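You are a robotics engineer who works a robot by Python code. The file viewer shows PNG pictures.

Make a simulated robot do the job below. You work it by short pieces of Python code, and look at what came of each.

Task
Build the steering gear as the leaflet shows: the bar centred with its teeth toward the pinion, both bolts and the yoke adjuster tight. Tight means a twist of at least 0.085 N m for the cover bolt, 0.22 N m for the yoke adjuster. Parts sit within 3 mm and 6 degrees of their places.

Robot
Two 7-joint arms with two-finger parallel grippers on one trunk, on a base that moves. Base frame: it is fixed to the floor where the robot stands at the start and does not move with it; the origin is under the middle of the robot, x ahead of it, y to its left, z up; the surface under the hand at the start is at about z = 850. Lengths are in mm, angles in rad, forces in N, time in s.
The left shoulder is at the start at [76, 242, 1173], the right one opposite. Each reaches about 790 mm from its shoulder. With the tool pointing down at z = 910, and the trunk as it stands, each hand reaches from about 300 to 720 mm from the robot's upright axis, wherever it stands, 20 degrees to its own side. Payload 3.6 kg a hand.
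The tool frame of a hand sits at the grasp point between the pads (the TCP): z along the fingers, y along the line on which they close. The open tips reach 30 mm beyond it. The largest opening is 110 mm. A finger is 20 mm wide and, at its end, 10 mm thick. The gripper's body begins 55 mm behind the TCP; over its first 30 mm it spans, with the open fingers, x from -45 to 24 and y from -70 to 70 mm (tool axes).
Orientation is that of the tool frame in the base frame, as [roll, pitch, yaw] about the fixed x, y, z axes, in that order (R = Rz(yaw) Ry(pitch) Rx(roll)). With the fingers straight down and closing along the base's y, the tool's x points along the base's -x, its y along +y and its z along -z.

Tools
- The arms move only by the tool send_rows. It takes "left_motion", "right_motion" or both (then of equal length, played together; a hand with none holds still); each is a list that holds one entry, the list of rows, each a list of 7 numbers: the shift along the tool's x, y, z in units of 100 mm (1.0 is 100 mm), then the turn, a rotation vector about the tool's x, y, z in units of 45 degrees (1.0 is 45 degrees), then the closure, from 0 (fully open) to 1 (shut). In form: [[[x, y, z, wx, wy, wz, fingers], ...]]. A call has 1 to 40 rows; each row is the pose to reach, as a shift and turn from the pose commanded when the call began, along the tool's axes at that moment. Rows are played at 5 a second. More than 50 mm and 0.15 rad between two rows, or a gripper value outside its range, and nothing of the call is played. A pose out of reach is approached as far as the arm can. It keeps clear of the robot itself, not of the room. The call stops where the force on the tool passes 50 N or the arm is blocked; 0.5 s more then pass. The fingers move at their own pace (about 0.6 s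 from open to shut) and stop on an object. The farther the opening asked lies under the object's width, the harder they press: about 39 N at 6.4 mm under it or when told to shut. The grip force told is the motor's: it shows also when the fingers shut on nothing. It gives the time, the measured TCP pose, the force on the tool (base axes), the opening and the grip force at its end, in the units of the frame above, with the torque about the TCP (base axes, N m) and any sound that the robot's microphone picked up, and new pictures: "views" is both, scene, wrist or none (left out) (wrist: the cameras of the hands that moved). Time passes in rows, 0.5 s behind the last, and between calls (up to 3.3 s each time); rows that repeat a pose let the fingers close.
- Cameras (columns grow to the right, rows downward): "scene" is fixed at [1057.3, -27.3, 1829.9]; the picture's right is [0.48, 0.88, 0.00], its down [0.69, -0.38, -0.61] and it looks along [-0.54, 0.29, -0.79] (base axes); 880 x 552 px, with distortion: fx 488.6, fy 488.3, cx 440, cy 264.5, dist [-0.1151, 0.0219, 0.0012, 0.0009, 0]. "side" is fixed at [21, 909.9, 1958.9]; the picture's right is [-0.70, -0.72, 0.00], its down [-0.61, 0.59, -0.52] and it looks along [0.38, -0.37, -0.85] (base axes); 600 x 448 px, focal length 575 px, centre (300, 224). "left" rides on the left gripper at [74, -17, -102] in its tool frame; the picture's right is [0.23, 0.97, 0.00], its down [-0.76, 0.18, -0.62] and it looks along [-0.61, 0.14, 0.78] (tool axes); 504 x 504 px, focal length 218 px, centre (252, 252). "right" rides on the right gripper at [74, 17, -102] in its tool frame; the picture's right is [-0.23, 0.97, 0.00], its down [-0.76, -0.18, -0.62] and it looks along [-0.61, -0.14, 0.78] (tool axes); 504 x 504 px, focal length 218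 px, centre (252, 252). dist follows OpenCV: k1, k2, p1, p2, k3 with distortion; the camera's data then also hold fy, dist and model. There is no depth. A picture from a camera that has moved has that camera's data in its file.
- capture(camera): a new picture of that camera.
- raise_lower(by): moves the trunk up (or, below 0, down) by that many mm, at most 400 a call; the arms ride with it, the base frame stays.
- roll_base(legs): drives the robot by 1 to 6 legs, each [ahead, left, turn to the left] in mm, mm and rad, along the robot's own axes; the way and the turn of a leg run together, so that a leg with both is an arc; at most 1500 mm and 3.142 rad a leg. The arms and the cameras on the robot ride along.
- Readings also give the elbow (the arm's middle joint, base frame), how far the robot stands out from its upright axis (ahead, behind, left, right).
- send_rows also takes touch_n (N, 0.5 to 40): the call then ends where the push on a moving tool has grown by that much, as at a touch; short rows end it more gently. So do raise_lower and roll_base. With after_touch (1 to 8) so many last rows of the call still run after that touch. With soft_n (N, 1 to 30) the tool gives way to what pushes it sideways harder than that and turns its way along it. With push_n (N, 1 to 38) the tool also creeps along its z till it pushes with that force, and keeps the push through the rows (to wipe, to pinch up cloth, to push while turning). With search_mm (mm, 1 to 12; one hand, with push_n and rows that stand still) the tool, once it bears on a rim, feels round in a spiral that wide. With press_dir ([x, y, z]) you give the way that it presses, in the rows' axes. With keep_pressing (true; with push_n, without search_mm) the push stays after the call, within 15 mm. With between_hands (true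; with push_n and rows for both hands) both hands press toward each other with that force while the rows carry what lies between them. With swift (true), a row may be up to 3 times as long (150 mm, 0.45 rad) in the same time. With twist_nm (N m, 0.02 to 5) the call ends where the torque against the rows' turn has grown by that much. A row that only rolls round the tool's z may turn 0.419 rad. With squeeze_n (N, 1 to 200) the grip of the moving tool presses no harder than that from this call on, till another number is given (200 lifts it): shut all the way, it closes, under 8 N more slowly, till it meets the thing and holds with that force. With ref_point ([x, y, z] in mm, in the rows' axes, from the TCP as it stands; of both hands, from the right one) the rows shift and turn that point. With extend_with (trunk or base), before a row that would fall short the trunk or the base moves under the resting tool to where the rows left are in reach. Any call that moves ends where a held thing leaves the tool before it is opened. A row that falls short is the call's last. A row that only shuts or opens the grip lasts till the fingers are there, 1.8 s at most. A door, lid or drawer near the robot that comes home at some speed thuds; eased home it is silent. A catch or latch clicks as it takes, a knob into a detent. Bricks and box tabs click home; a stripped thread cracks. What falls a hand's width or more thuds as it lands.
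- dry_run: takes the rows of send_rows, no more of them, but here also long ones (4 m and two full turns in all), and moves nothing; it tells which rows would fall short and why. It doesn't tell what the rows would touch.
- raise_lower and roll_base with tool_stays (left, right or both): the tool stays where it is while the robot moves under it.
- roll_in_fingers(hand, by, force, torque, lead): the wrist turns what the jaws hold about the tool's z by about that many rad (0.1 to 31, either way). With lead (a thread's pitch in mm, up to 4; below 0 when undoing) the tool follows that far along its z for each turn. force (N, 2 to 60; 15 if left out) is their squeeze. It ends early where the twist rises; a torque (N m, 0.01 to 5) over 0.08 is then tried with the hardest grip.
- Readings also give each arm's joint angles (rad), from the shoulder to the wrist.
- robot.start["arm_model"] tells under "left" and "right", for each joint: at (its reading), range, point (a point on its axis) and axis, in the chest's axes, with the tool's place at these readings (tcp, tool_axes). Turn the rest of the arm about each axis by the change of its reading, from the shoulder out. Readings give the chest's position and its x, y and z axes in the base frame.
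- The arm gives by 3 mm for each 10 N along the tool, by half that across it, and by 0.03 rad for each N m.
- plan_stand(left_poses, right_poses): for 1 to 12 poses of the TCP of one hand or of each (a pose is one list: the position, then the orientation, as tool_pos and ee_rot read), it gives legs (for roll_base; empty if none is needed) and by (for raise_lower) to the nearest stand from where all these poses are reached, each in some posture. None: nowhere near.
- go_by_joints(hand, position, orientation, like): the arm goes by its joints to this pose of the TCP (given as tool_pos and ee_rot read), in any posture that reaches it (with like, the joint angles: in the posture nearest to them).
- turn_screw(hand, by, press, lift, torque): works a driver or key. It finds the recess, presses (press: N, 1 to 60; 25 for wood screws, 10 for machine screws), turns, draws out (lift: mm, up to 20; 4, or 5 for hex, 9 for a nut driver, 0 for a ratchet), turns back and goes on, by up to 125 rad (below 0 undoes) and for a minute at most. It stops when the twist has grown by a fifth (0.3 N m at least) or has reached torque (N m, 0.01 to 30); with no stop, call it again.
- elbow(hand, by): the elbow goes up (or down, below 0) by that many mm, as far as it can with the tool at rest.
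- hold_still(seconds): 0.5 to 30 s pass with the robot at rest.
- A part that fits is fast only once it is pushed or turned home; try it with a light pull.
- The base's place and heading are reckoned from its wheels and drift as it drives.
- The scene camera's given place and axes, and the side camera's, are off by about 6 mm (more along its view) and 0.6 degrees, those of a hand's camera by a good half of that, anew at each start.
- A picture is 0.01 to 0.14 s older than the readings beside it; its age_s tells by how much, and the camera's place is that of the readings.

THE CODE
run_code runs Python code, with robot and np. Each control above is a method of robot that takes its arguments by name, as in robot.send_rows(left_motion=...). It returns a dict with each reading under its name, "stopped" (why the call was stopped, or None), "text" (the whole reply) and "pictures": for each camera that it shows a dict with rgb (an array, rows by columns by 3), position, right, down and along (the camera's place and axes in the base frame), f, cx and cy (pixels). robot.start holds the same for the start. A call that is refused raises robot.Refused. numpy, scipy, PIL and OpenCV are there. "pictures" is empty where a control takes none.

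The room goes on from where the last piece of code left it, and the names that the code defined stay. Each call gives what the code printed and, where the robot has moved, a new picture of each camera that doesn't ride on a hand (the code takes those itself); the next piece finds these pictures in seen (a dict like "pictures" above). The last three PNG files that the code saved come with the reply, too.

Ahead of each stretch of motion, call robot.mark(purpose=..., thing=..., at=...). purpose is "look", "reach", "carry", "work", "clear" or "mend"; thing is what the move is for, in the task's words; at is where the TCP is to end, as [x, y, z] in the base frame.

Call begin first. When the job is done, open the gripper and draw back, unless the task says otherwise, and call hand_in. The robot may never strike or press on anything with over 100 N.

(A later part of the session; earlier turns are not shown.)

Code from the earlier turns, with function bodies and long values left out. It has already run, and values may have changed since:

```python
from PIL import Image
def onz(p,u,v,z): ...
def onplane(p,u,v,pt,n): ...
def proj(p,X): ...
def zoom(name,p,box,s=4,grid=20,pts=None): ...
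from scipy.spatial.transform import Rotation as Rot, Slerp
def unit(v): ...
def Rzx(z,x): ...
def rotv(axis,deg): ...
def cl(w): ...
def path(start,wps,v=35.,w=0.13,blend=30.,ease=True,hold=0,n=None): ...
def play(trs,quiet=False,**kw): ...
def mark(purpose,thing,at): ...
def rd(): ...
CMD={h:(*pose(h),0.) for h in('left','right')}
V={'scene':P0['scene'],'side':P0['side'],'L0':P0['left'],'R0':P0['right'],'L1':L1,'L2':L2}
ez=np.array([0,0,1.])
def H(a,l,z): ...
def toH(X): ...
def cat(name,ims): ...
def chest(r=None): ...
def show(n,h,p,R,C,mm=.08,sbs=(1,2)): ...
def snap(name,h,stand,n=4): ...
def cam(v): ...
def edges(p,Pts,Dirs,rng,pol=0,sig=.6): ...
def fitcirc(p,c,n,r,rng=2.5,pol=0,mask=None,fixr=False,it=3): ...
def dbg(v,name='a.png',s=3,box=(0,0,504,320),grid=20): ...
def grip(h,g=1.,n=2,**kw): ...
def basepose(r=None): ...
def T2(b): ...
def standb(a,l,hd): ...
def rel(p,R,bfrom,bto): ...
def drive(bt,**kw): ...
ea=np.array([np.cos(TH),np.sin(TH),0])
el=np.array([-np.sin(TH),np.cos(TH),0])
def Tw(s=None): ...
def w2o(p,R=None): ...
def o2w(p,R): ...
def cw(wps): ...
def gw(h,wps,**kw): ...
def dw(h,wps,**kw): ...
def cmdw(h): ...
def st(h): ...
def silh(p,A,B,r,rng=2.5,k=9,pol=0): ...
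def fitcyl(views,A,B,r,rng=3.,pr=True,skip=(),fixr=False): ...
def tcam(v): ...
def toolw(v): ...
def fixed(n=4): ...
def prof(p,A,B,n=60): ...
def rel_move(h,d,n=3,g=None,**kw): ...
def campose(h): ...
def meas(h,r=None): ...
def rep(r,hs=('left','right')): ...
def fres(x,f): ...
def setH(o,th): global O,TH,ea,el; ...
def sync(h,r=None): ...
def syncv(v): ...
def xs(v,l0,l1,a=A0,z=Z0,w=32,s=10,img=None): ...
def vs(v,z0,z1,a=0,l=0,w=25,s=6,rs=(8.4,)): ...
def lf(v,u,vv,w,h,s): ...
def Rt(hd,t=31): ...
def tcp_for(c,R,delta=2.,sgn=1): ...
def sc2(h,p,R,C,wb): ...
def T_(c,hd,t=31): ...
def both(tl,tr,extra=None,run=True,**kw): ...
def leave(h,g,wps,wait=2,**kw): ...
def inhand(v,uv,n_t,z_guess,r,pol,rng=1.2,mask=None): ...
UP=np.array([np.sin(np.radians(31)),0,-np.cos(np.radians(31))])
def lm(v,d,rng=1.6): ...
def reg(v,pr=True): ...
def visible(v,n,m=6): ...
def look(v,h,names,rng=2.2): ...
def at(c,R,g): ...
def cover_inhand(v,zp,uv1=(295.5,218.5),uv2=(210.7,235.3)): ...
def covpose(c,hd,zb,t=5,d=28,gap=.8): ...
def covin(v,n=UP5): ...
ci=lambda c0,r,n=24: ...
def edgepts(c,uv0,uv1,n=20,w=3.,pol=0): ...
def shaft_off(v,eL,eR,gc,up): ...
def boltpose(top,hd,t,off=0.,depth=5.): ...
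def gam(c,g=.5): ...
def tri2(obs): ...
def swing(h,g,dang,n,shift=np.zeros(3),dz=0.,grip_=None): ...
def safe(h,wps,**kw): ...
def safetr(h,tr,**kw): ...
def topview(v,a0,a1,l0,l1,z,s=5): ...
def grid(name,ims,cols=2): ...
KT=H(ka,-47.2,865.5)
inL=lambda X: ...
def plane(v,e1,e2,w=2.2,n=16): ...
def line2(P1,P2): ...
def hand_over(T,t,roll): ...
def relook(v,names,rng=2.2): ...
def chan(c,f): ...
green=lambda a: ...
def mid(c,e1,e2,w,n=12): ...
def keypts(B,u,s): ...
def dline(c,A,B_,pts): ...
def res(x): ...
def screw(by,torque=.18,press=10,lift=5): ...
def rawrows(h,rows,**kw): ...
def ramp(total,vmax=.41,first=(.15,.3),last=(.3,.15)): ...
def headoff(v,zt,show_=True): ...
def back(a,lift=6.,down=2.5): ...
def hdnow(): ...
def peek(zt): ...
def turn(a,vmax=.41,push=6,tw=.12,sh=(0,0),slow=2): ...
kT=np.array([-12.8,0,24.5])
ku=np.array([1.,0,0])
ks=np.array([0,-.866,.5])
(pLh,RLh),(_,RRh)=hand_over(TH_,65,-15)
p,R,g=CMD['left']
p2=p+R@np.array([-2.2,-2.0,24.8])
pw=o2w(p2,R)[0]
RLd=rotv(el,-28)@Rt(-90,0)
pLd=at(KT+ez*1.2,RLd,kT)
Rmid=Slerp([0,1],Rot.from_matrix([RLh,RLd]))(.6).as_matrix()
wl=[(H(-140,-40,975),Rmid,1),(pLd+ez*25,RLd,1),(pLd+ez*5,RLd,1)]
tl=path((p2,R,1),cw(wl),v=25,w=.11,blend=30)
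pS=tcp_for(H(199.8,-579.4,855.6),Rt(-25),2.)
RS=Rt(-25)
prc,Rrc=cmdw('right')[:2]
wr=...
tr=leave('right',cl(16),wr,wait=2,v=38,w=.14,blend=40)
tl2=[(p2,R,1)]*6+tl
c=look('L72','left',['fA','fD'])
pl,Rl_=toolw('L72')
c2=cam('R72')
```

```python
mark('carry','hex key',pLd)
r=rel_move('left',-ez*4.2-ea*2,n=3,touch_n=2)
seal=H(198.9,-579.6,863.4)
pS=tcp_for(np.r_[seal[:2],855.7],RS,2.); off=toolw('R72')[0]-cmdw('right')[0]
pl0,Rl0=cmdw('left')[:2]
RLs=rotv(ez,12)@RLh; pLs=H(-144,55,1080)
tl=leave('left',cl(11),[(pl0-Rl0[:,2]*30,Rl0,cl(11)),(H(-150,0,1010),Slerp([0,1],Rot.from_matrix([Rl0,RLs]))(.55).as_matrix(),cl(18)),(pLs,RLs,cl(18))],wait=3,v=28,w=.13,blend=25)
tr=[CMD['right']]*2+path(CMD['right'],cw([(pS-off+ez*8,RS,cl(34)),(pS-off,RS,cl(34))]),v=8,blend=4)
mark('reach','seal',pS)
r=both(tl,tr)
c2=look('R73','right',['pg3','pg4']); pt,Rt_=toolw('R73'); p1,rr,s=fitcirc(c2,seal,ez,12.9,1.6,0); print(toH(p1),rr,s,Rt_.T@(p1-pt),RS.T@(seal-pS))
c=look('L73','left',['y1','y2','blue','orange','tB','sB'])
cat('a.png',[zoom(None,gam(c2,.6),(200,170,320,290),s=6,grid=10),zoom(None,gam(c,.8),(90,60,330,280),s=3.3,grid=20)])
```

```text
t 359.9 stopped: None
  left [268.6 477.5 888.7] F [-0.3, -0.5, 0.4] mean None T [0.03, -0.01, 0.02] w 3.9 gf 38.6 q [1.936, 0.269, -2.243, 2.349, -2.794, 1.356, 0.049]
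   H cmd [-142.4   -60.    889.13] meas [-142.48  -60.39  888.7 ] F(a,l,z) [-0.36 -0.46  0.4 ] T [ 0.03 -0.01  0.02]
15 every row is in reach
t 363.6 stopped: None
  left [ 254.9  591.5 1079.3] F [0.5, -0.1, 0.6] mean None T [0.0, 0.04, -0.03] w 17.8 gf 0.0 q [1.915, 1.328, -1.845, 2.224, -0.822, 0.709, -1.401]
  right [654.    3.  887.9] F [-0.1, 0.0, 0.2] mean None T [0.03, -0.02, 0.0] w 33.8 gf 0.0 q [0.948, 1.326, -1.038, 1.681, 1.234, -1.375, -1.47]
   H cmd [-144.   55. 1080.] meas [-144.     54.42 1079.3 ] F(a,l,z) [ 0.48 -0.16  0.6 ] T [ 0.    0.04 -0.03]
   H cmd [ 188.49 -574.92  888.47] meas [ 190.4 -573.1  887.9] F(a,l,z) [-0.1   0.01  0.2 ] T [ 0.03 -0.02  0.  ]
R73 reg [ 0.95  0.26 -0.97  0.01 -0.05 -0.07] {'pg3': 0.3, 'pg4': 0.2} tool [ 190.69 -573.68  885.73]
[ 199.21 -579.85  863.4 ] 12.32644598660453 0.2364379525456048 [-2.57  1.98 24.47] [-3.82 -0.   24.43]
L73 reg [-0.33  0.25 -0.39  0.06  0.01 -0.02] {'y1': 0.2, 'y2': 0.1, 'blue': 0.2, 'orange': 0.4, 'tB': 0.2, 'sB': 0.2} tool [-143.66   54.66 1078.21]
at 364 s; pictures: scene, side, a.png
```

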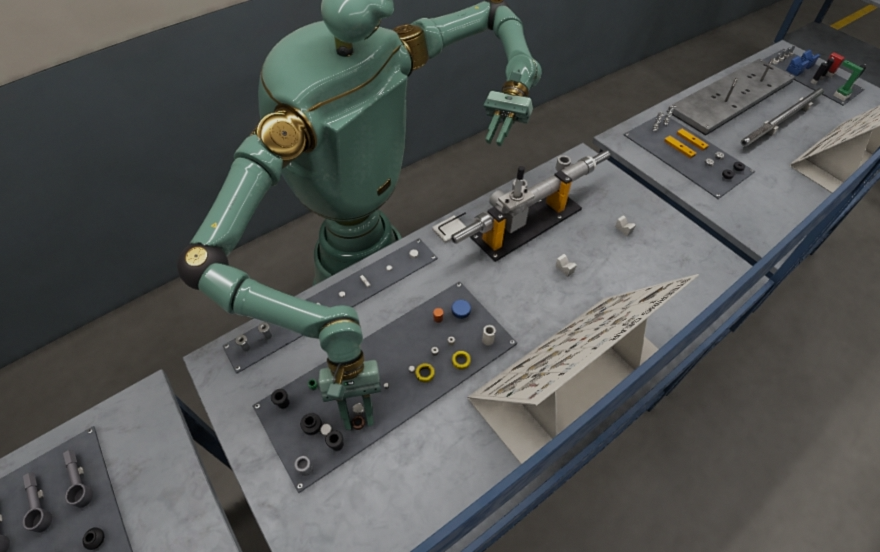

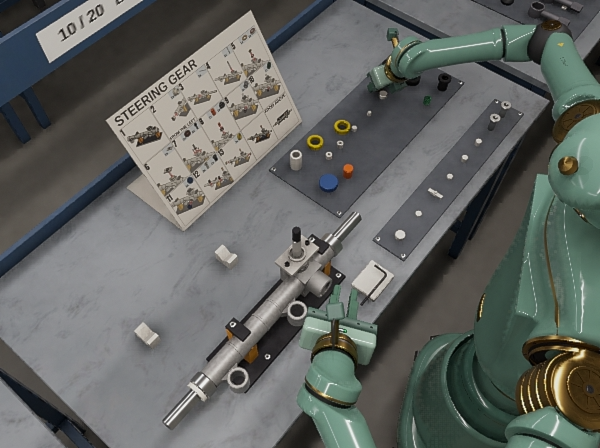

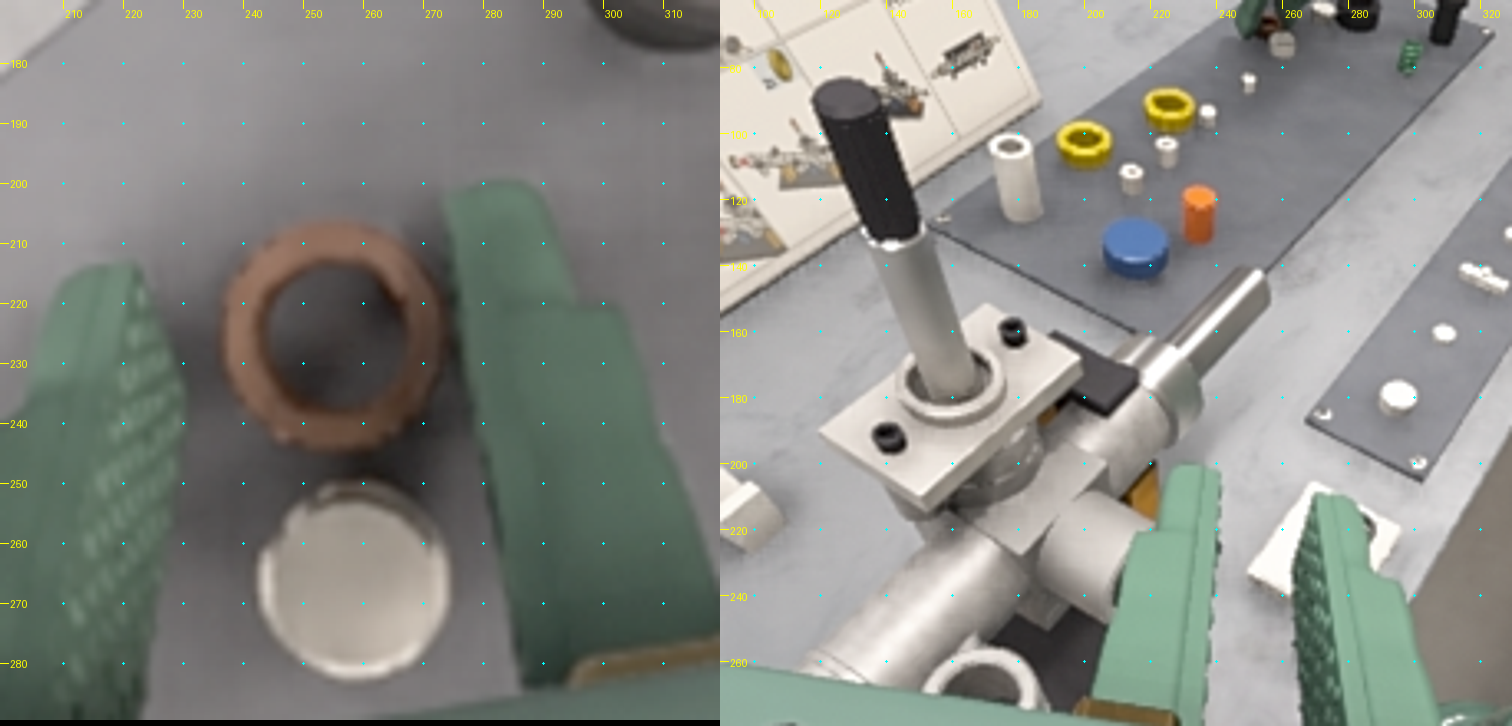

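```python
p,R,g=CMD['right']; d=R@np.array([1.2,2.2,0.]); d[2]=-.3; p2=p+d
r=play({'right':[(p2,R,g),(p2,R,g),(p2,R,1.),(p2,R,1.)]}); st('right')
snap('R74','right',3)
mark('carry','seal',H(0,-10,1035))
r=rel_move('right',ez*28,n=4)
snap('R75','right',3)
gS=inhand('R74',(252,227),UP,np.array([-3.8,0,24.4]),12.7,0); gS2=inhand('R75',(252,227),UP,np.array([-3.8,0,24.4]),12.7,0)
cat('a.png',[zoom(None,gam(V[v],.6),(215,190,295,270),s=8,grid=10) for v in ('R74','R75')])
C=chest()
for hd in (0,20,40,60): show('seal %d'%hd,'right',*w2o(tcp_for(H(0,0,1007),Rt(hd)),Rt(hd)),C,sbs=(1,)); show('seal+ %d'%hd,'right',*w2o(tcp_for(H(0,0,1098),Rt(hd)),Rt(hd)),C,sbs=(1,))
```

```text
t 364.8 stopped: None
  right [654.7  -0.7 887.4] F [0.0, -0.4, 0.2] mean [0.06, -0.08, 0.42] T [0.04, 0.0, 0.0] w 24.4 gf 39.0 q [0.944, 1.33, -1.038, 1.679, 1.234, -1.368, -1.475]
   H cmd [ 188.49 -577.35  888.17] meas [ 190.71 -576.86  887.4 ] F(a,l,z) [-0.05 -0.4   0.2 ] T [ 0.04 -0.    0.  ]
t 366.1 stopped: None
  right [654.4   0.1 914.5] F [0.2, -0.3, -0.1] mean None T [0.01, 0.02, 0.01] w 24.4 gf 38.5 q [0.983, 1.358, -1.011, 1.716, 1.302, -1.442, -1.478]
   H cmd [ 188.49 -577.35  916.17] meas [ 190.49 -576.03  914.5 ] F(a,l,z) [ 0.16 -0.32 -0.1 ] T [0.01 0.02 0.01]
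R74 in hand [-3.25 -0.95 24.73] r 12.79 s 0.25 by size [-2.7  -0.82 23.84]
R75 in hand [-2.58 -0.63 25.13] r 13.02 s 0.16 by size [-0.67 -0.16 22.  ]
seal 0 
    1A psi 100 .. 150 (6) best 110 [ 1.99 -0.09 -1.79  1.47 -2.39  1.87  1.33] [ -57. -277. 1250.]
    1B psi 70 .. 150 (9) best 80 [ 1.65 -0.08 -1.41  1.47  1.85 -2.39 -0.47] [ -48. -276. 1158.]
seal+ 0 
    1A psi 100 .. 160 (7) best 110 [ 2.13 -0.09 -1.66  1.4  -2.36  2.03  1.13] [ -69. -283. 1294.]
    1B psi 80 .. 160 (9) best 90 [ 1.91 -0.09 -1.41  1.4   2.09 -2.39 -0.49] [ -54. -276. 1237.]
seal 20 
    1A psi 50 .. 160 (9) best 110 [ 2.01  0.03 -1.8   1.63 -2.34  1.63  1.18] [ -42. -311. 1257.]
    1B psi 50 .. 160 (12) best 80 [ 1.64  0.04 -1.41  1.63  1.68 -2.13 -0.91] [ -31. -310. 1155.]
seal+ 20 
    1A psi 60 .. 170 (10) best 100 [ 2.03  0.04 -1.54  1.56 -2.44  1.94  0.89] [ -44. -316. 1270.]
    1B psi 60 .. 170 (12) best 90 [ 1.91  0.03 -1.41  1.56  1.94 -2.12 -0.93] [ -37. -310. 1238.]
seal 40 
    1A psi 20 .. 160 (12) best 110 [ 2.02  0.14 -1.82  1.72 -2.24  1.38  0.96] [ -31. -344. 1260.]
    1B psi 20 .. 160 (15) best 80 [ 1.64  0.15 -1.4   1.72  1.6  -1.87 -1.37] [ -20. -344. 1153.]
seal+ 40 
    1A psi 80 .. 170 (10) best 100 [ 2.03  0.16 -1.55  1.65 -2.27  1.67  0.69] [ -32. -350. 1272.]
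    1B psi 50 .. 170 (13) best 80 [ 1.79  0.12 -1.27  1.65  1.83 -2.03 -1.35] [ -23. -335. 1204.]
seal 60 
    1A psi 10 .. 160 (12) best 90 [ 1.77  0.26 -1.54  1.74 -2.35  1.46  0.43] [ -11. -376. 1189.]
    1B psi 10 .. 160 (16) best 80 [ 1.63  0.24 -1.39  1.74  1.61 -1.62 -1.86] [ -13. -372. 1153.]
seal+ 60 
    1A psi 30 .. 160 (11) best 90 [ 1.91  0.24 -1.43  1.67 -2.22  1.61  0.3 ] [ -18. -372. 1238.]
    1B psi 30 .. 160 (14) best 80 [ 1.79  0.21 -1.28  1.67  1.84 -1.78 -1.84] [ -15. -363. 1204.]
at 366 s; pictures: scene, side, a.png
```

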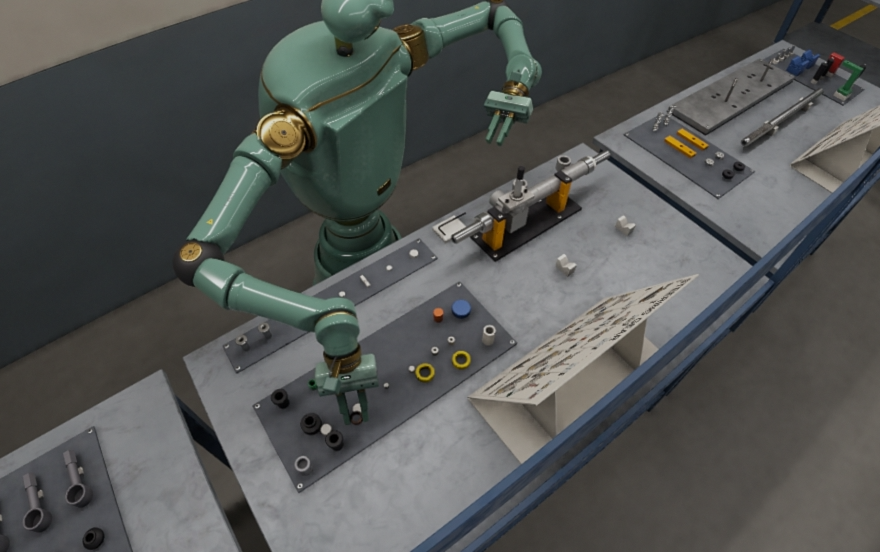

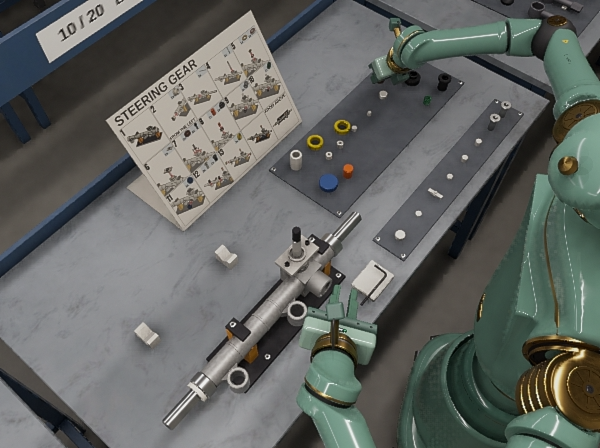

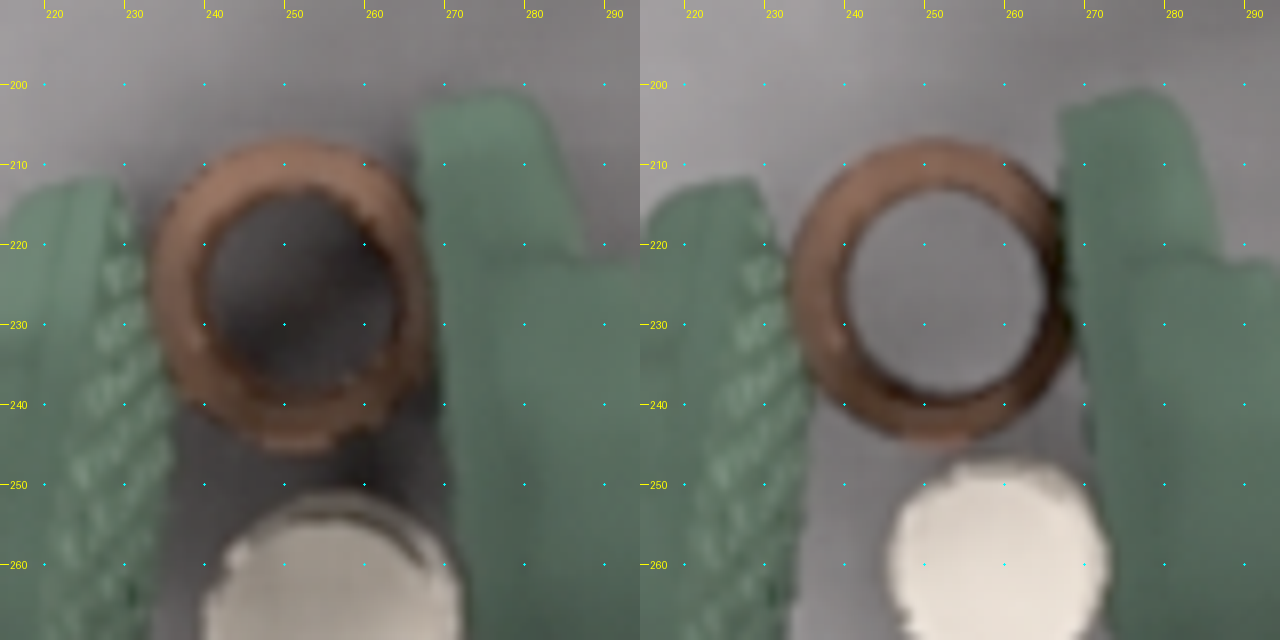

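```python
tc=tcam('R75'); g_top=np.array([-3.0,-.7,24.9])
p1,rr,s=fitcirc(tc,onplane(tc,252.7,225.6,g_top-UP*9,UP),UP,9.,1.2,-1); print(p1,rr,s)
gSb=(p1+(g_top-UP*9))/2; print(gSb,g_top-UP*9)
RS2=Rt(45); pA=at(H(0,0,1096),RS2,gSb)
mark('carry','seal',at(H(0,0,1005),RS2,gSb))
r=safe('right',[(H(150,-470,1010),Rt(-12),1),(H(35,-190,1130),Rt(28),1),(pA+ez*14-el*35,RS2,1),(pA,RS2,1)],v=32,w=.1,blend=70)
c=look('R76','right',['fA','fD','fB','clR','ear1']); pt,Rt_=toolw('R76'); print(toH(pt+Rt_@gSb))
c2=look('L76','left',['y1','y2','blue','orange','tB','sB'])
cat('a.png',[zoom(None,gam(c,.6),(222,195,282,255),s=12,grid=10),zoom(None,gam(c2,.8),(70,30,170,130),s=7,grid=20)])
```

```text
[-7.44 -0.74 32.73] 8.81537296586312 0.17480082042328796
[-7.54 -0.72 32.67] [-7.64 -0.7  32.61]
t 371.0 stopped: None
  right [ 397.1  544.7 1127.7] F [0.5, -0.2, 0.5] mean None T [0.02, 0.01, -0.02] w 24.4 gf 38.9 q [1.637, 0.079, -1.089, 1.669, 1.812, -2.215, -1.401]
   H cmd [  -6.82   -7.84 1127.89] meas [  -7.57   -7.2  1127.7 ] F(a,l,z) [ 0.47 -0.26  0.5 ] T [ 0.02  0.01 -0.02]
R76 reg [ 1.41 -0.43  0.16 -0.05 -0.02 -0.08] {'fA': 1.5, 'fD': 0.2, 'fB': 0.0, 'clR': 0.4, 'ear1': 0.2} tool [  -8.12   -7.29 1125.61]
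[  -1.29    0.53 1093.72]
L76 reg [ 0.12  0.08 -0.47  0.08 -0.02 -0.03] {'y1': 0.1, 'y2': 0.1, 'blue': 0.3, 'orange': 0.3, 'tB': 0.2, 'sB': 0.2} tool [-144.34   55.46 1078.95]
at 371 s; pictures: scene, side, a.png
```

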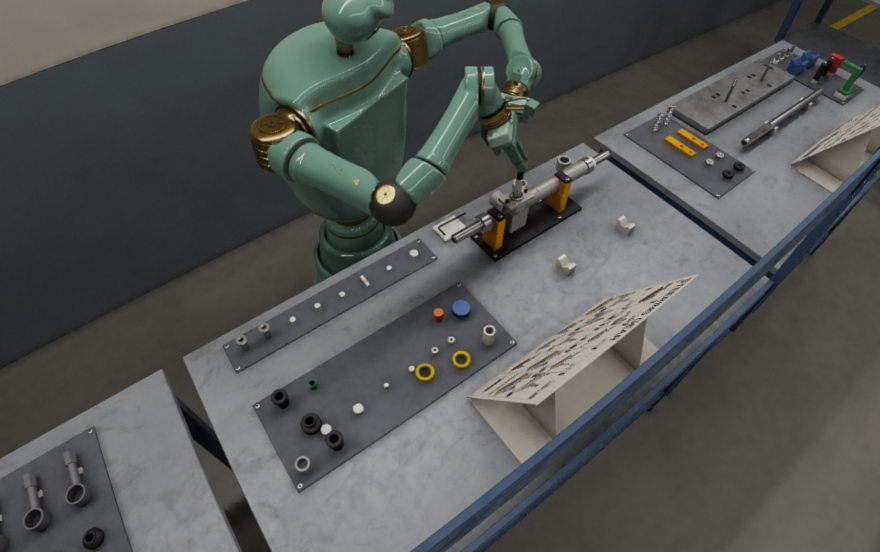

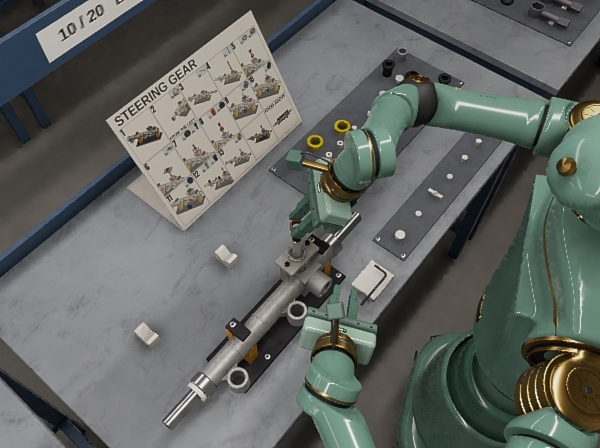

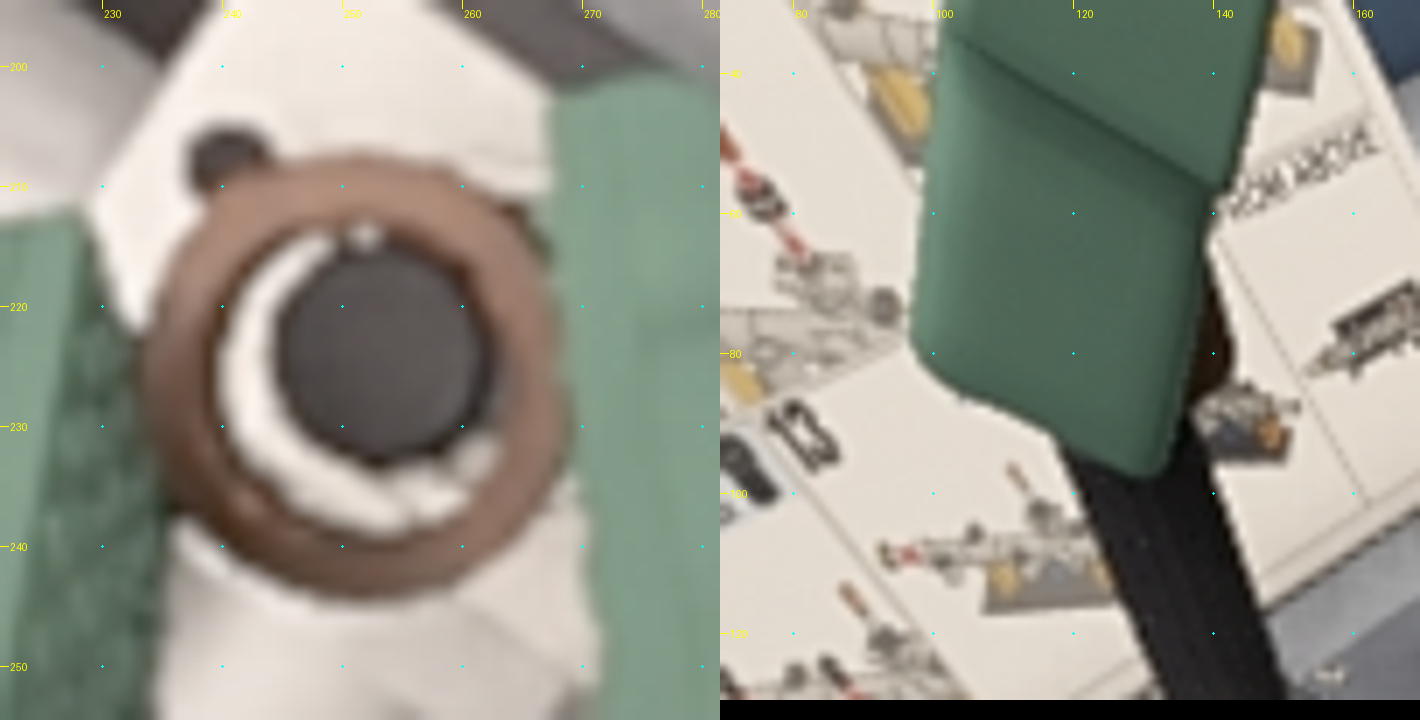

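```python
c=relook('R76',['fD','fB','clR','ear1']); pt,Rt_=toolw('R76')
p1,rr,s=fitcirc(c,onz(c,253.6,224,1090.4),ez,7.3,1.0,1); sb=pt+Rt_@gSb; print(toH(p1),rr,s,toH(sb))
d=p1-sb; d[2]=0; print(toH(H(0,0,0)+d))
p,R=cmdw('right')[:2]
r=safe('right',[(p+d-ez*2,R,1),(p+d-ez*30,R,1)],v=5,blend=1.5,touch_n=3)
c=look('R77','right',['fD','fB','clR','ear1']); pt,Rt_=toolw('R77'); print(toH(pt+Rt_@gSb))
c2=look('L77','left',['y1','y2','blue','orange','tB','sB'])
cat('a.png',[zoom(None,gam(c,.6),(222,195,282,255),s=12,grid=10),zoom(None,gam(c2,.8),(90,60,200,210),s=5,grid=20)])
```

```text
R76 reg [ 1.29 -0.43  0.15 -0.06 -0.09 -0.01] {'fD': 0.1, 'fB': 0.1, 'clR': 0.2, 'ear1': 0.2} tool [  -8.11   -7.33 1125.57]
[   0.01    1.03 1090.4 ] 7.235057078384582 0.14462741419137098 [  -1.25    0.49 1093.69]
[1.26 0.54 0.  ]
t 372.4 stopped: stopped in row 4 (right hand): the force on the tool changed by as much as was asked; the commanded pose now lies on the row's line, as far along as the tool got
  right [ 399.8  544.8 1121. ] F [-0.3, -0.1, -0.4] mean None T [0.01, -0.01, 0.01] w 24.4 gf 38.5 q [1.623, 0.08, -1.089, 1.665, 1.789, -2.203, -1.419]
   H cmd [  -5.08   -6.66 1120.84] meas [  -4.88   -7.39 1121.  ] F(a,l,z) [-0.31 -0.06 -0.4 ] T [ 0.01 -0.01  0.01]
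R77 reg [ 0.61 -0.33 -0.31 -0.04 -0.1  -0.02] {'fD': 0.1, 'fB': 0.1, 'clR': 0.1, 'ear1': 0.2} tool [  -4.5    -6.42 1120.33]
[   2.33    1.38 1088.43]
L77 reg [ 0.05  0.17 -0.57  0.05  0.02 -0.  ] {'y1': 0.2, 'y2': 0.2, 'blue': 0.4, 'orange': 0.2, 'tB': 0.2, 'sB': 0.1} tool [-144.47   55.57 1078.68]
at 372 s; pictures: scene, side, a.png
```

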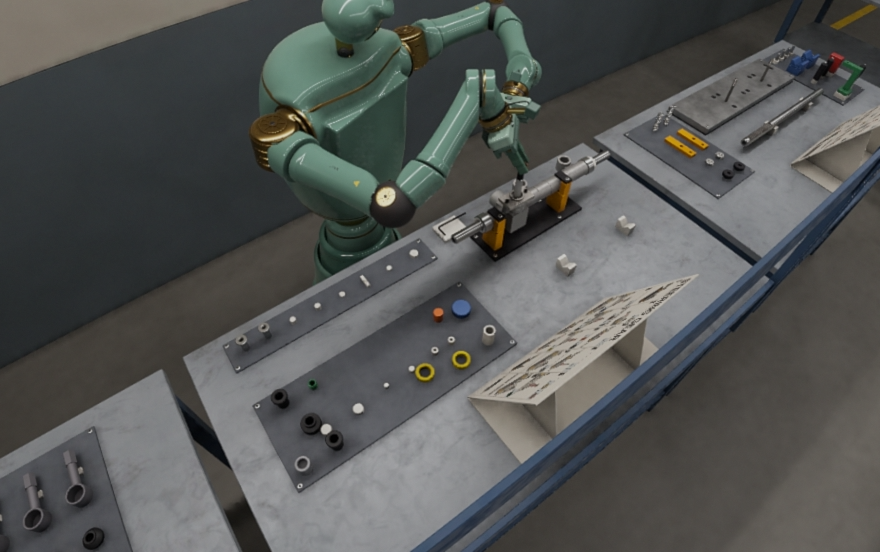

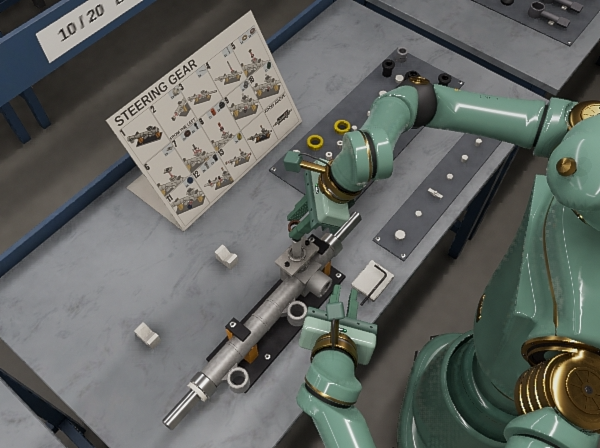

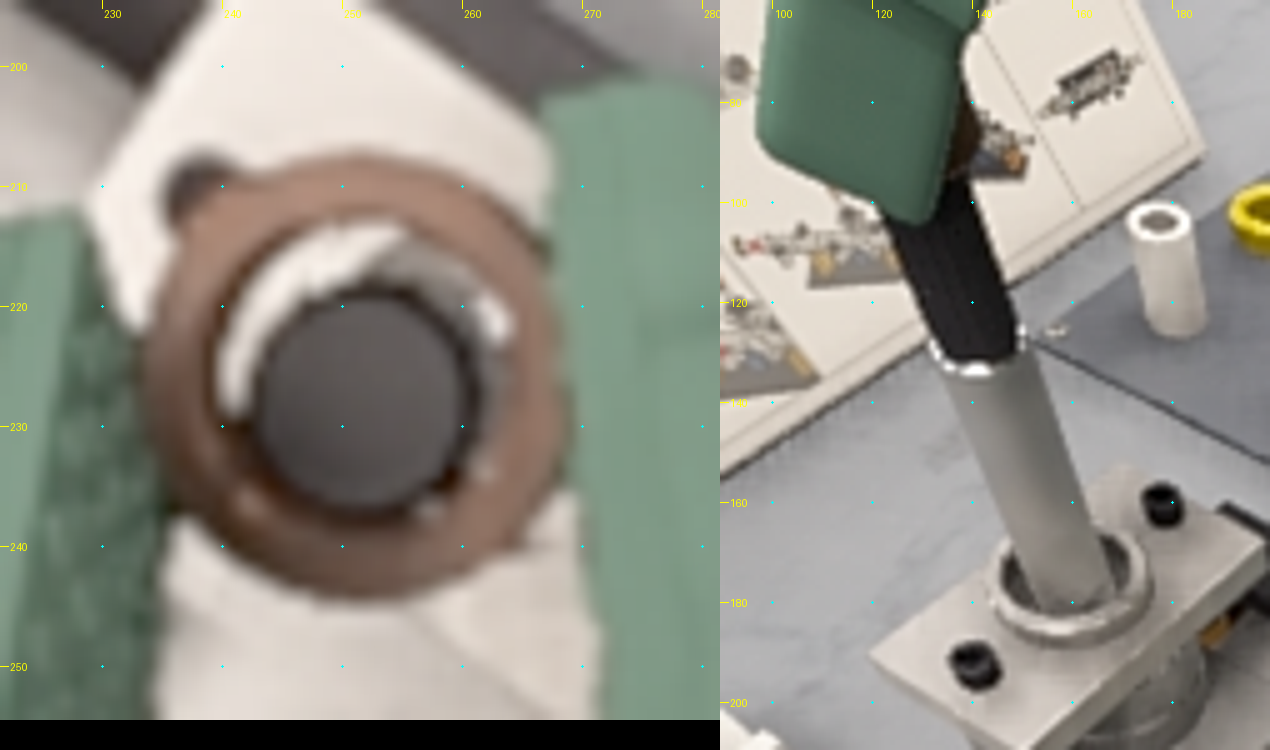

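```python
def sight(v,uv,g,z=1090.4,r_=7.3):
    c=cam(v); pt,Rt_=toolw(v); p1,rr,s=fitcirc(c,onz(c,*uv,z),ez,r_,1.0,1); sb=pt+Rt_@g; d=p1-sb; d[2]=0
    print(v,'shaft',toH(p1),'%.2f %.2f'%(rr,s),'part',toH(sb),'d',toH(H(0,0,0)+d)); return d
d=sight('R77',(252,228.2),gSb)
p,R=cmdw('right')[:2]
r=safe('right',[(p+d*.85+ez*.3,R,1),(p+d*.85-ez*24,R,1)],v=3.5,blend=.5,touch_n=3)
c=look('R78','right',['fD','fB','clR','ear1']); pt,Rt_=toolw('R78'); print(toH(pt+Rt_@gSb))
c2=look('L78','left',['y1','y2','blue','orange','tB','sB'])
cat('a.png',[zoom(None,gam(c,.6),(222,195,282,255),s=12,grid=10),zoom(None,gam(c2,.8),(90,60,200,210),s=5,grid=20)])
```

```text
R77 shaft [   1.33    0.98 1090.4 ] 7.23 0.21 part [   2.33    1.38 1088.43] d [-1.  -0.4  0. ]
t 374.7 stopped: None
  right [ 399.7  544.2 1098.6] F [-0.6, 0.8, 0.5] mean None T [0.07, 0.03, 0.0] w 24.4 gf 39.0 q [1.569, 0.094, -1.107, 1.698, 1.728, -2.175, -1.429]
   H cmd [  -5.93   -7.   1096.84] meas [  -5.04   -7.98 1098.6 ] F(a,l,z) [-0.5   0.87  0.5 ] T [0.07 0.02 0.  ]
R78 reg [ 0.54  0.35 -0.31  0.04 -0.04 -0.02] {'fD': 0.0, 'fB': 0.1, 'clR': 0.0, 'ear1': 0.2} tool [  -5.3    -7.73 1097.64]
[   1.53    0.13 1065.76]
L78 reg [ 0.23 -0.07 -0.53  0.02  0.08  0.05] {'y1': 0.2, 'y2': 0.2, 'blue': 0.2, 'orange': 0.3, 'tB': 0.3, 'sB': 0.2} tool [-144.44   55.49 1078.73]
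at 375 s; pictures: scene, side, a.png
```

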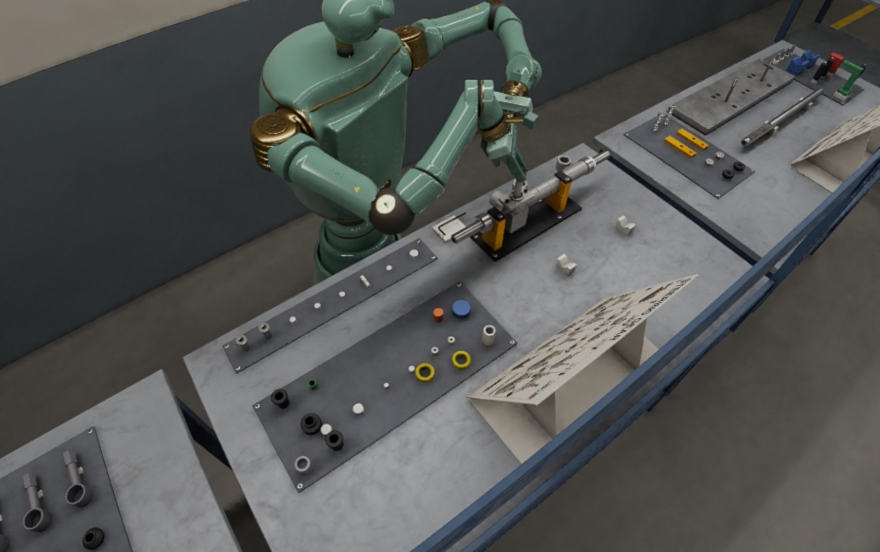

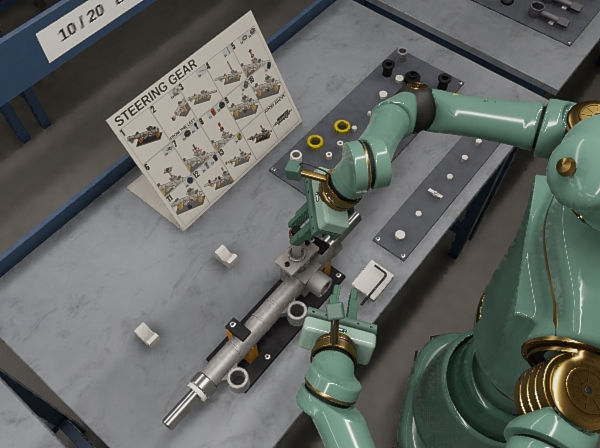

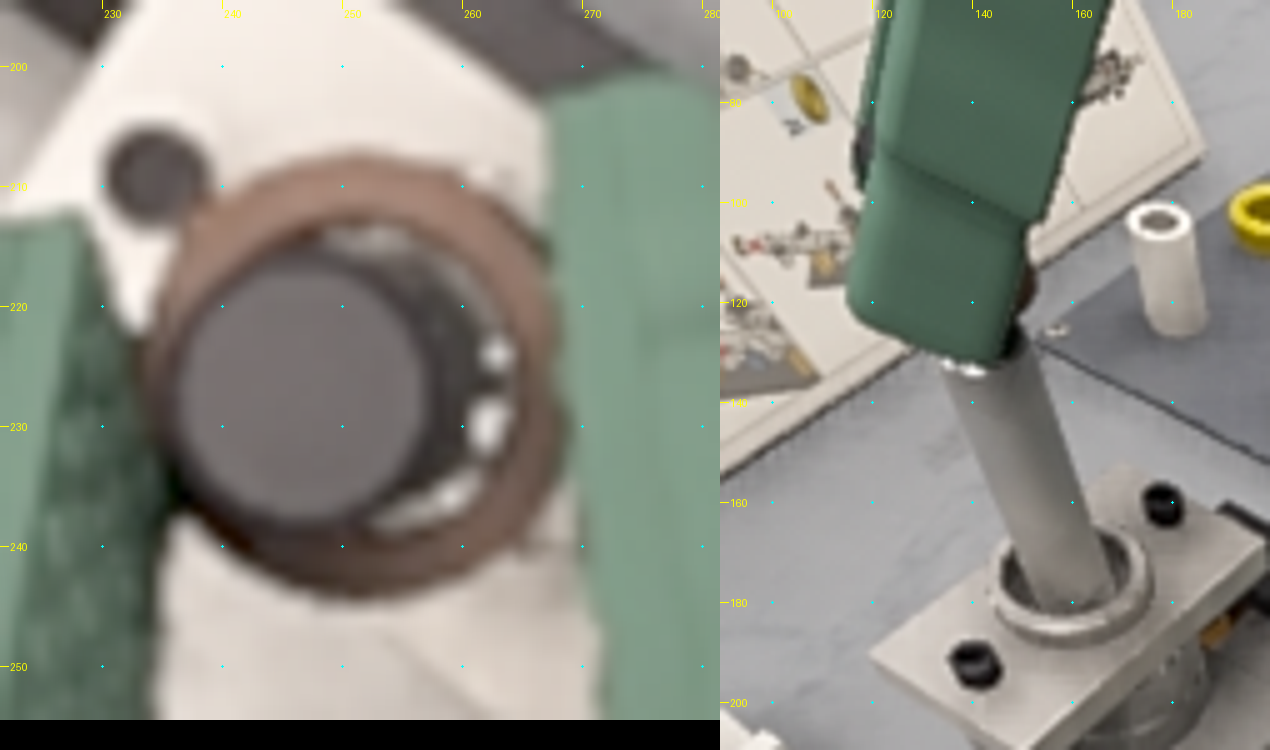

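```python
d=sight('R78',(246.5,226.5),gSb)
c=cam('R78'); pb_,rr,s=fitcirc(c,onz(c,234.5,209.2,1007),ez,4.4,1.2,1); print('bolt',toH(pb_),rr,s)
p,R=cmdw('right')[:2]; pt,Rt_=toolw('R78'); sb=pt+Rt_@gSb; top=sb+d
tgt=H(0,0,0)+(top-H(0,0,0))*.6; d1=tgt-sb; d1[2]=0; d2=H(0,0,0)-sb; d2[2]=0; print(toH(H(0,0,0)+d1))
r=safe('right',[(p+d1-ez*2,R,1),(p+d1-ez*14,R,1),(p+d2-ez*55,R,1),(p+d2-ez*66,R,1)],v=4,blend=1,touch_n=4)
c=look('R79','right',['fD','fB','clR','ear1']); pt,Rt_=toolw('R79'); print(toH(pt+Rt_@gSb))
c2=look('L79','left',['y1','y2','blue','orange','tB','sB'])
cat('a.png',[zoom(None,gam(c,.6),(182,165,312,285),s=6,grid=10),zoom(None,gam(c2,.8),(90,60,200,210),s=5,grid=20)])
```

```text
R78 shaft [   1.6     0.63 1090.4 ] 7.55 0.40 part [   1.53    0.13 1065.76] d [0.08 0.5  0.  ]
bolt [   0.02   29.33 1007.  ] 4.418573294877756 0.1102883243191405
[-0.57  0.25  0.  ]
t 378.3 stopped: stopped in row 16 (right hand): the force on the tool changed by as much as was asked; the commanded pose now lies on the row's line, as far along as the tool got
  right [ 397.5  544.9 1048.4] F [0.4, 0.5, -0.6] mean None T [0.03, 0.0, -0.06] w 24.4 gf 38.6 q [1.457, 0.11, -1.152, 1.735, 1.587, -2.1, -1.468]
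   H cmd [  -7.51   -6.76 1047.77] meas [  -7.15   -7.05 1048.4 ] F(a,l,z) [ 0.46  0.45 -0.6 ] T [ 0.03 -0.   -0.06]
R79 reg [ 0.66 -0.61 -0.01  0.02 -0.03 -0.03] {'fD': 0.1, 'fB': 0.3, 'clR': 0.2, 'ear1': 0.3} tool [  -7.21   -7.08 1047.12]
[  -0.34    0.71 1015.23]
L79 reg [-0.06  0.28  0.14  0.05 -0.03  0.04] {'y1': 0.8, 'y2': 0.1, 'blue': 0.3, 'orange': 0.5, 'tB': 0.1, 'sB': 7.2} tool [-144.4    55.8  1079.42]
at 378 s; pictures: scene, side, a.png
```

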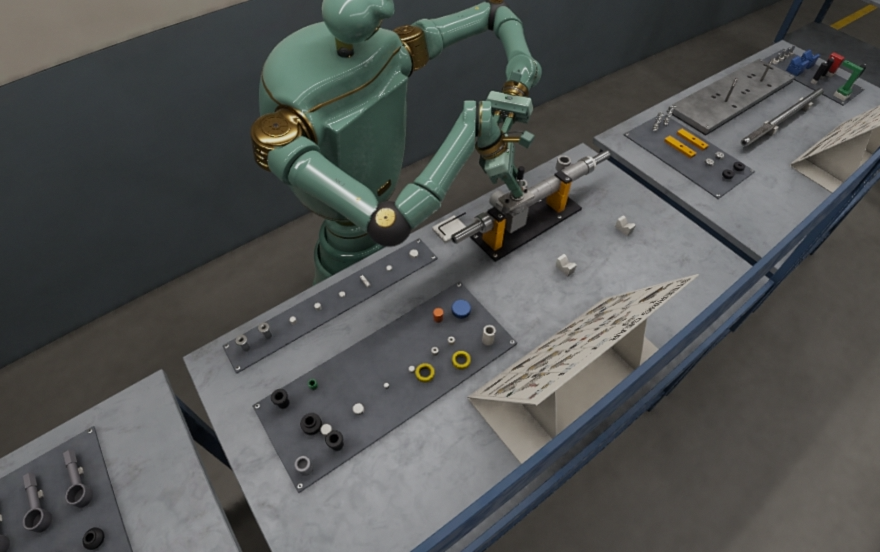

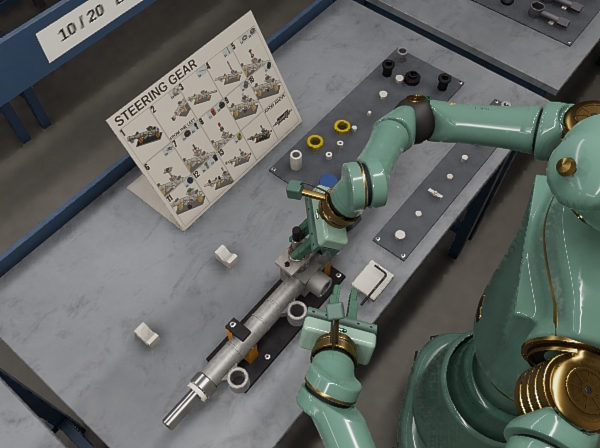

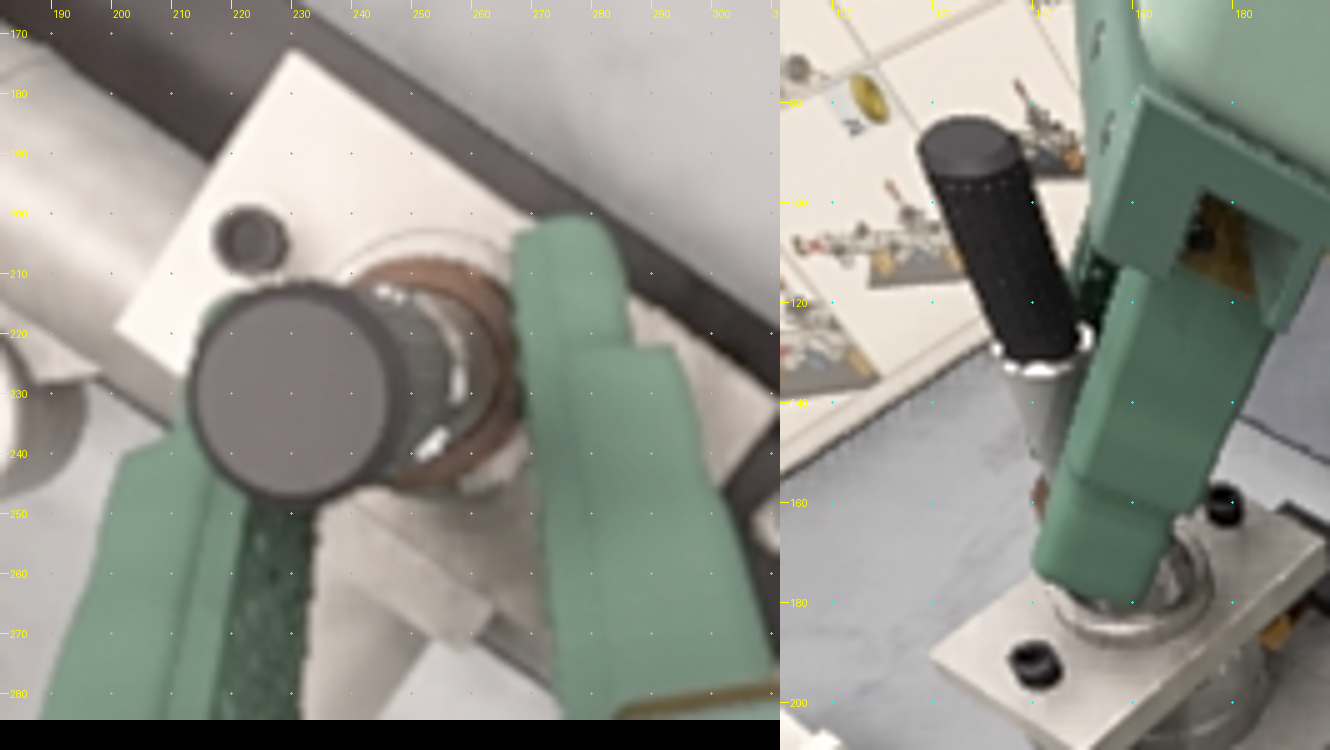

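```python
p,R=cmdw('right')[:2]; d=.2*ea-.5*el
r=safe('right',[(p+d-ez*2,R,1),(p+d-ez*15,R,1)],v=2,blend=1,touch_n=7)
c=look('R80','right',['fD','fB','clR','ear1']); pt,Rt_=toolw('R80'); print(toH(pt+Rt_@gSb))
c2=look('L80','left',['y1','y2','blue','orange','tB'])
cat('a.png',[zoom(None,gam(c,.6),(182,165,312,285),s=6,grid=10),zoom(None,gam(c2,.8),(115,130,200,210),s=9,grid=20)])
```

```text
t 380.6 stopped: stopped in row 9 (right hand): the force on the tool changed by as much as was asked; the commanded pose now lies on the row's line, as far along as the tool got
  right [ 397.7  545.3 1040.4] F [-0.3, -0.4, 2.2] mean None T [0.02, 0.02, -0.01] w 24.4 gf 39.5 q [1.44, 0.113, -1.159, 1.735, 1.559, -2.082, -1.48]
   H cmd [  -6.72   -6.6  1038.89] meas [  -6.91   -6.67 1040.4 ] F(a,l,z) [-0.35 -0.36  2.2 ] T [ 0.02  0.02 -0.01]
R80 reg [ 0.38  0.01 -0.29  0.03 -0.03 -0.05] {'fD': 0.1, 'fB': 0.2, 'clR': 0.1, 'ear1': 0.3} tool [  -6.7    -7.1  1038.56]
[   0.14    0.75 1006.68]
L80 reg [ 0.41 -0.12 -0.51  0.06 -0.07 -0.23] {'y1': 0.3, 'y2': 0.3, 'blue': 1.3, 'orange': 1.7, 'tB': 0.6} tool [-144.39   55.09 1078.88]
at 381 s; pictures: scene, side, a.png
```

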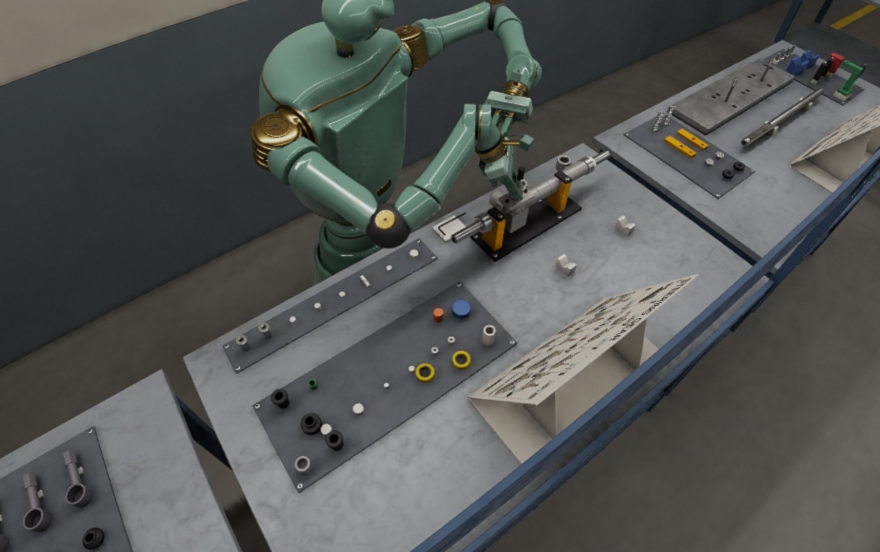

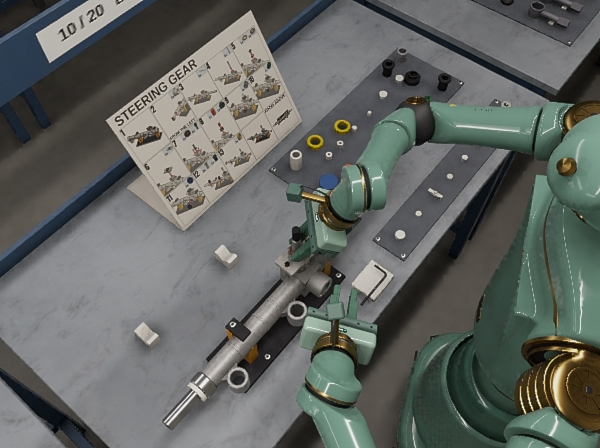

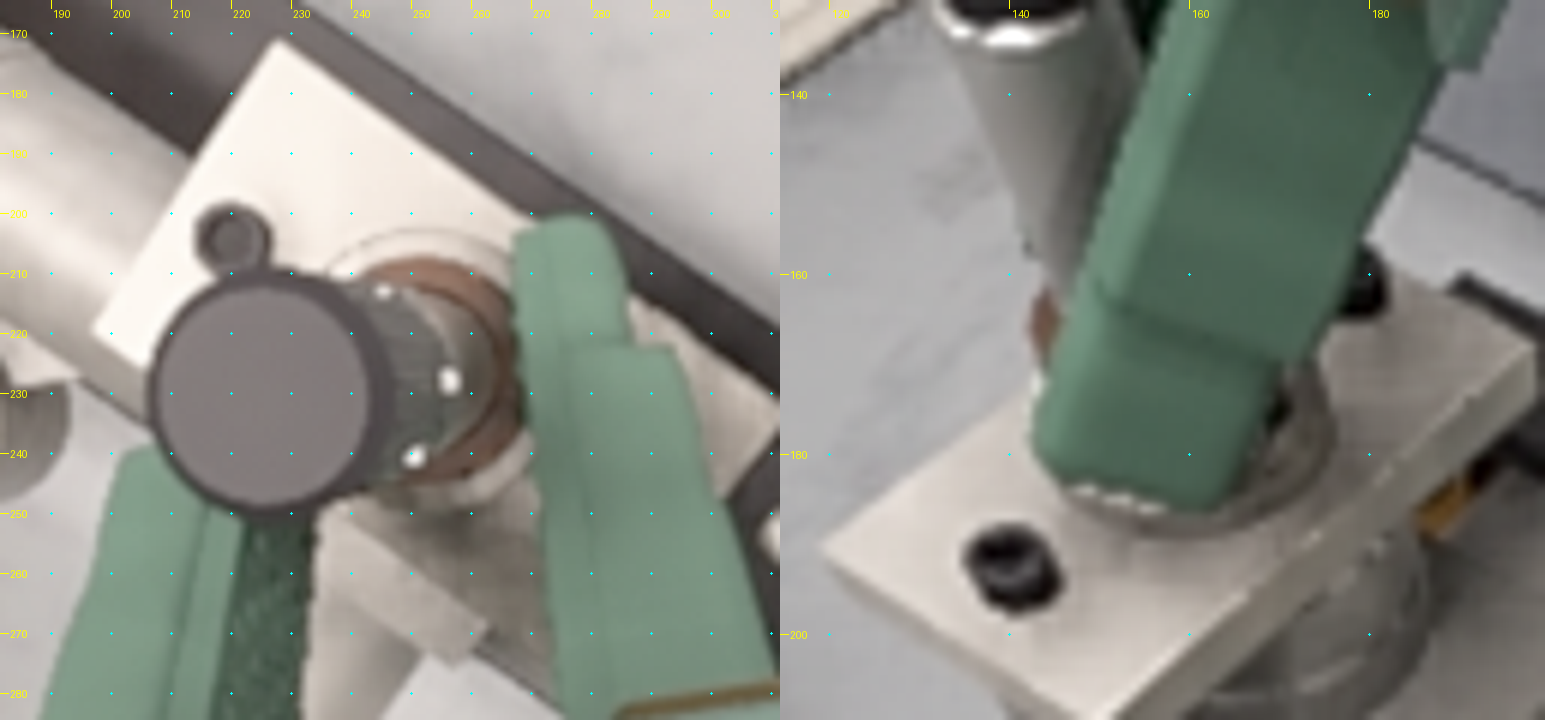

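```python
p,R=cmdw('right')[:2]
mark('work','seal',p+ez*2)
r=safetr('right',leave('right',cl(30),[(p+ez*12,R,cl(30))],wait=2,v=6))
c=look('R81','right',['fD','fB','clR','ear1']); pt,Rt_=toolw('R81'); print(toH(pt+Rt_@gSb))
c2=look('L81','left',['y1','y2','tB']); 
P=np.vstack([ci(H(0,0,z),12.6,20) for z in (1009.3,1015.7)])
cat('a.png',[zoom(None,gam(c,.6),(182,165,312,285),s=6,grid=10),zoom(None,gam(c2,.8),(125,140,190,200),s=12,grid=20,pts=proj(cam('L78'),P))])
```

```text
t 382.4 stopped: None
  right [ 397.4  545.5 1050.6] F [0.6, -0.5, -0.4] mean None T [0.03, 0.01, -0.01] w 30.5 gf 0.1 q [1.468, 0.11, -1.154, 1.73, 1.595, -2.098, -1.468]
   H cmd [  -6.72   -6.6  1050.89] meas [  -7.19   -6.44 1050.6 ] F(a,l,z) [ 0.54 -0.57 -0.4 ] T [ 0.03  0.01 -0.01]
R81 reg [ 0.46 -0.29  0.17 -0.02 -0.05  0.01] {'fD': 0.2, 'fB': 0.2, 'clR': 0.1, 'ear1': 0.2} tool [  -6.76   -6.61 1049.4 ]
[   0.1     1.18 1017.51]
L81 reg [ 0.16  0.31 -0.12  0.02  0.    0.04] {'y1': 0.7, 'y2': 0.7, 'tB': 0.1} tool [-144.17   55.74 1079.18]
at 382 s; pictures: scene, side, a.png
```

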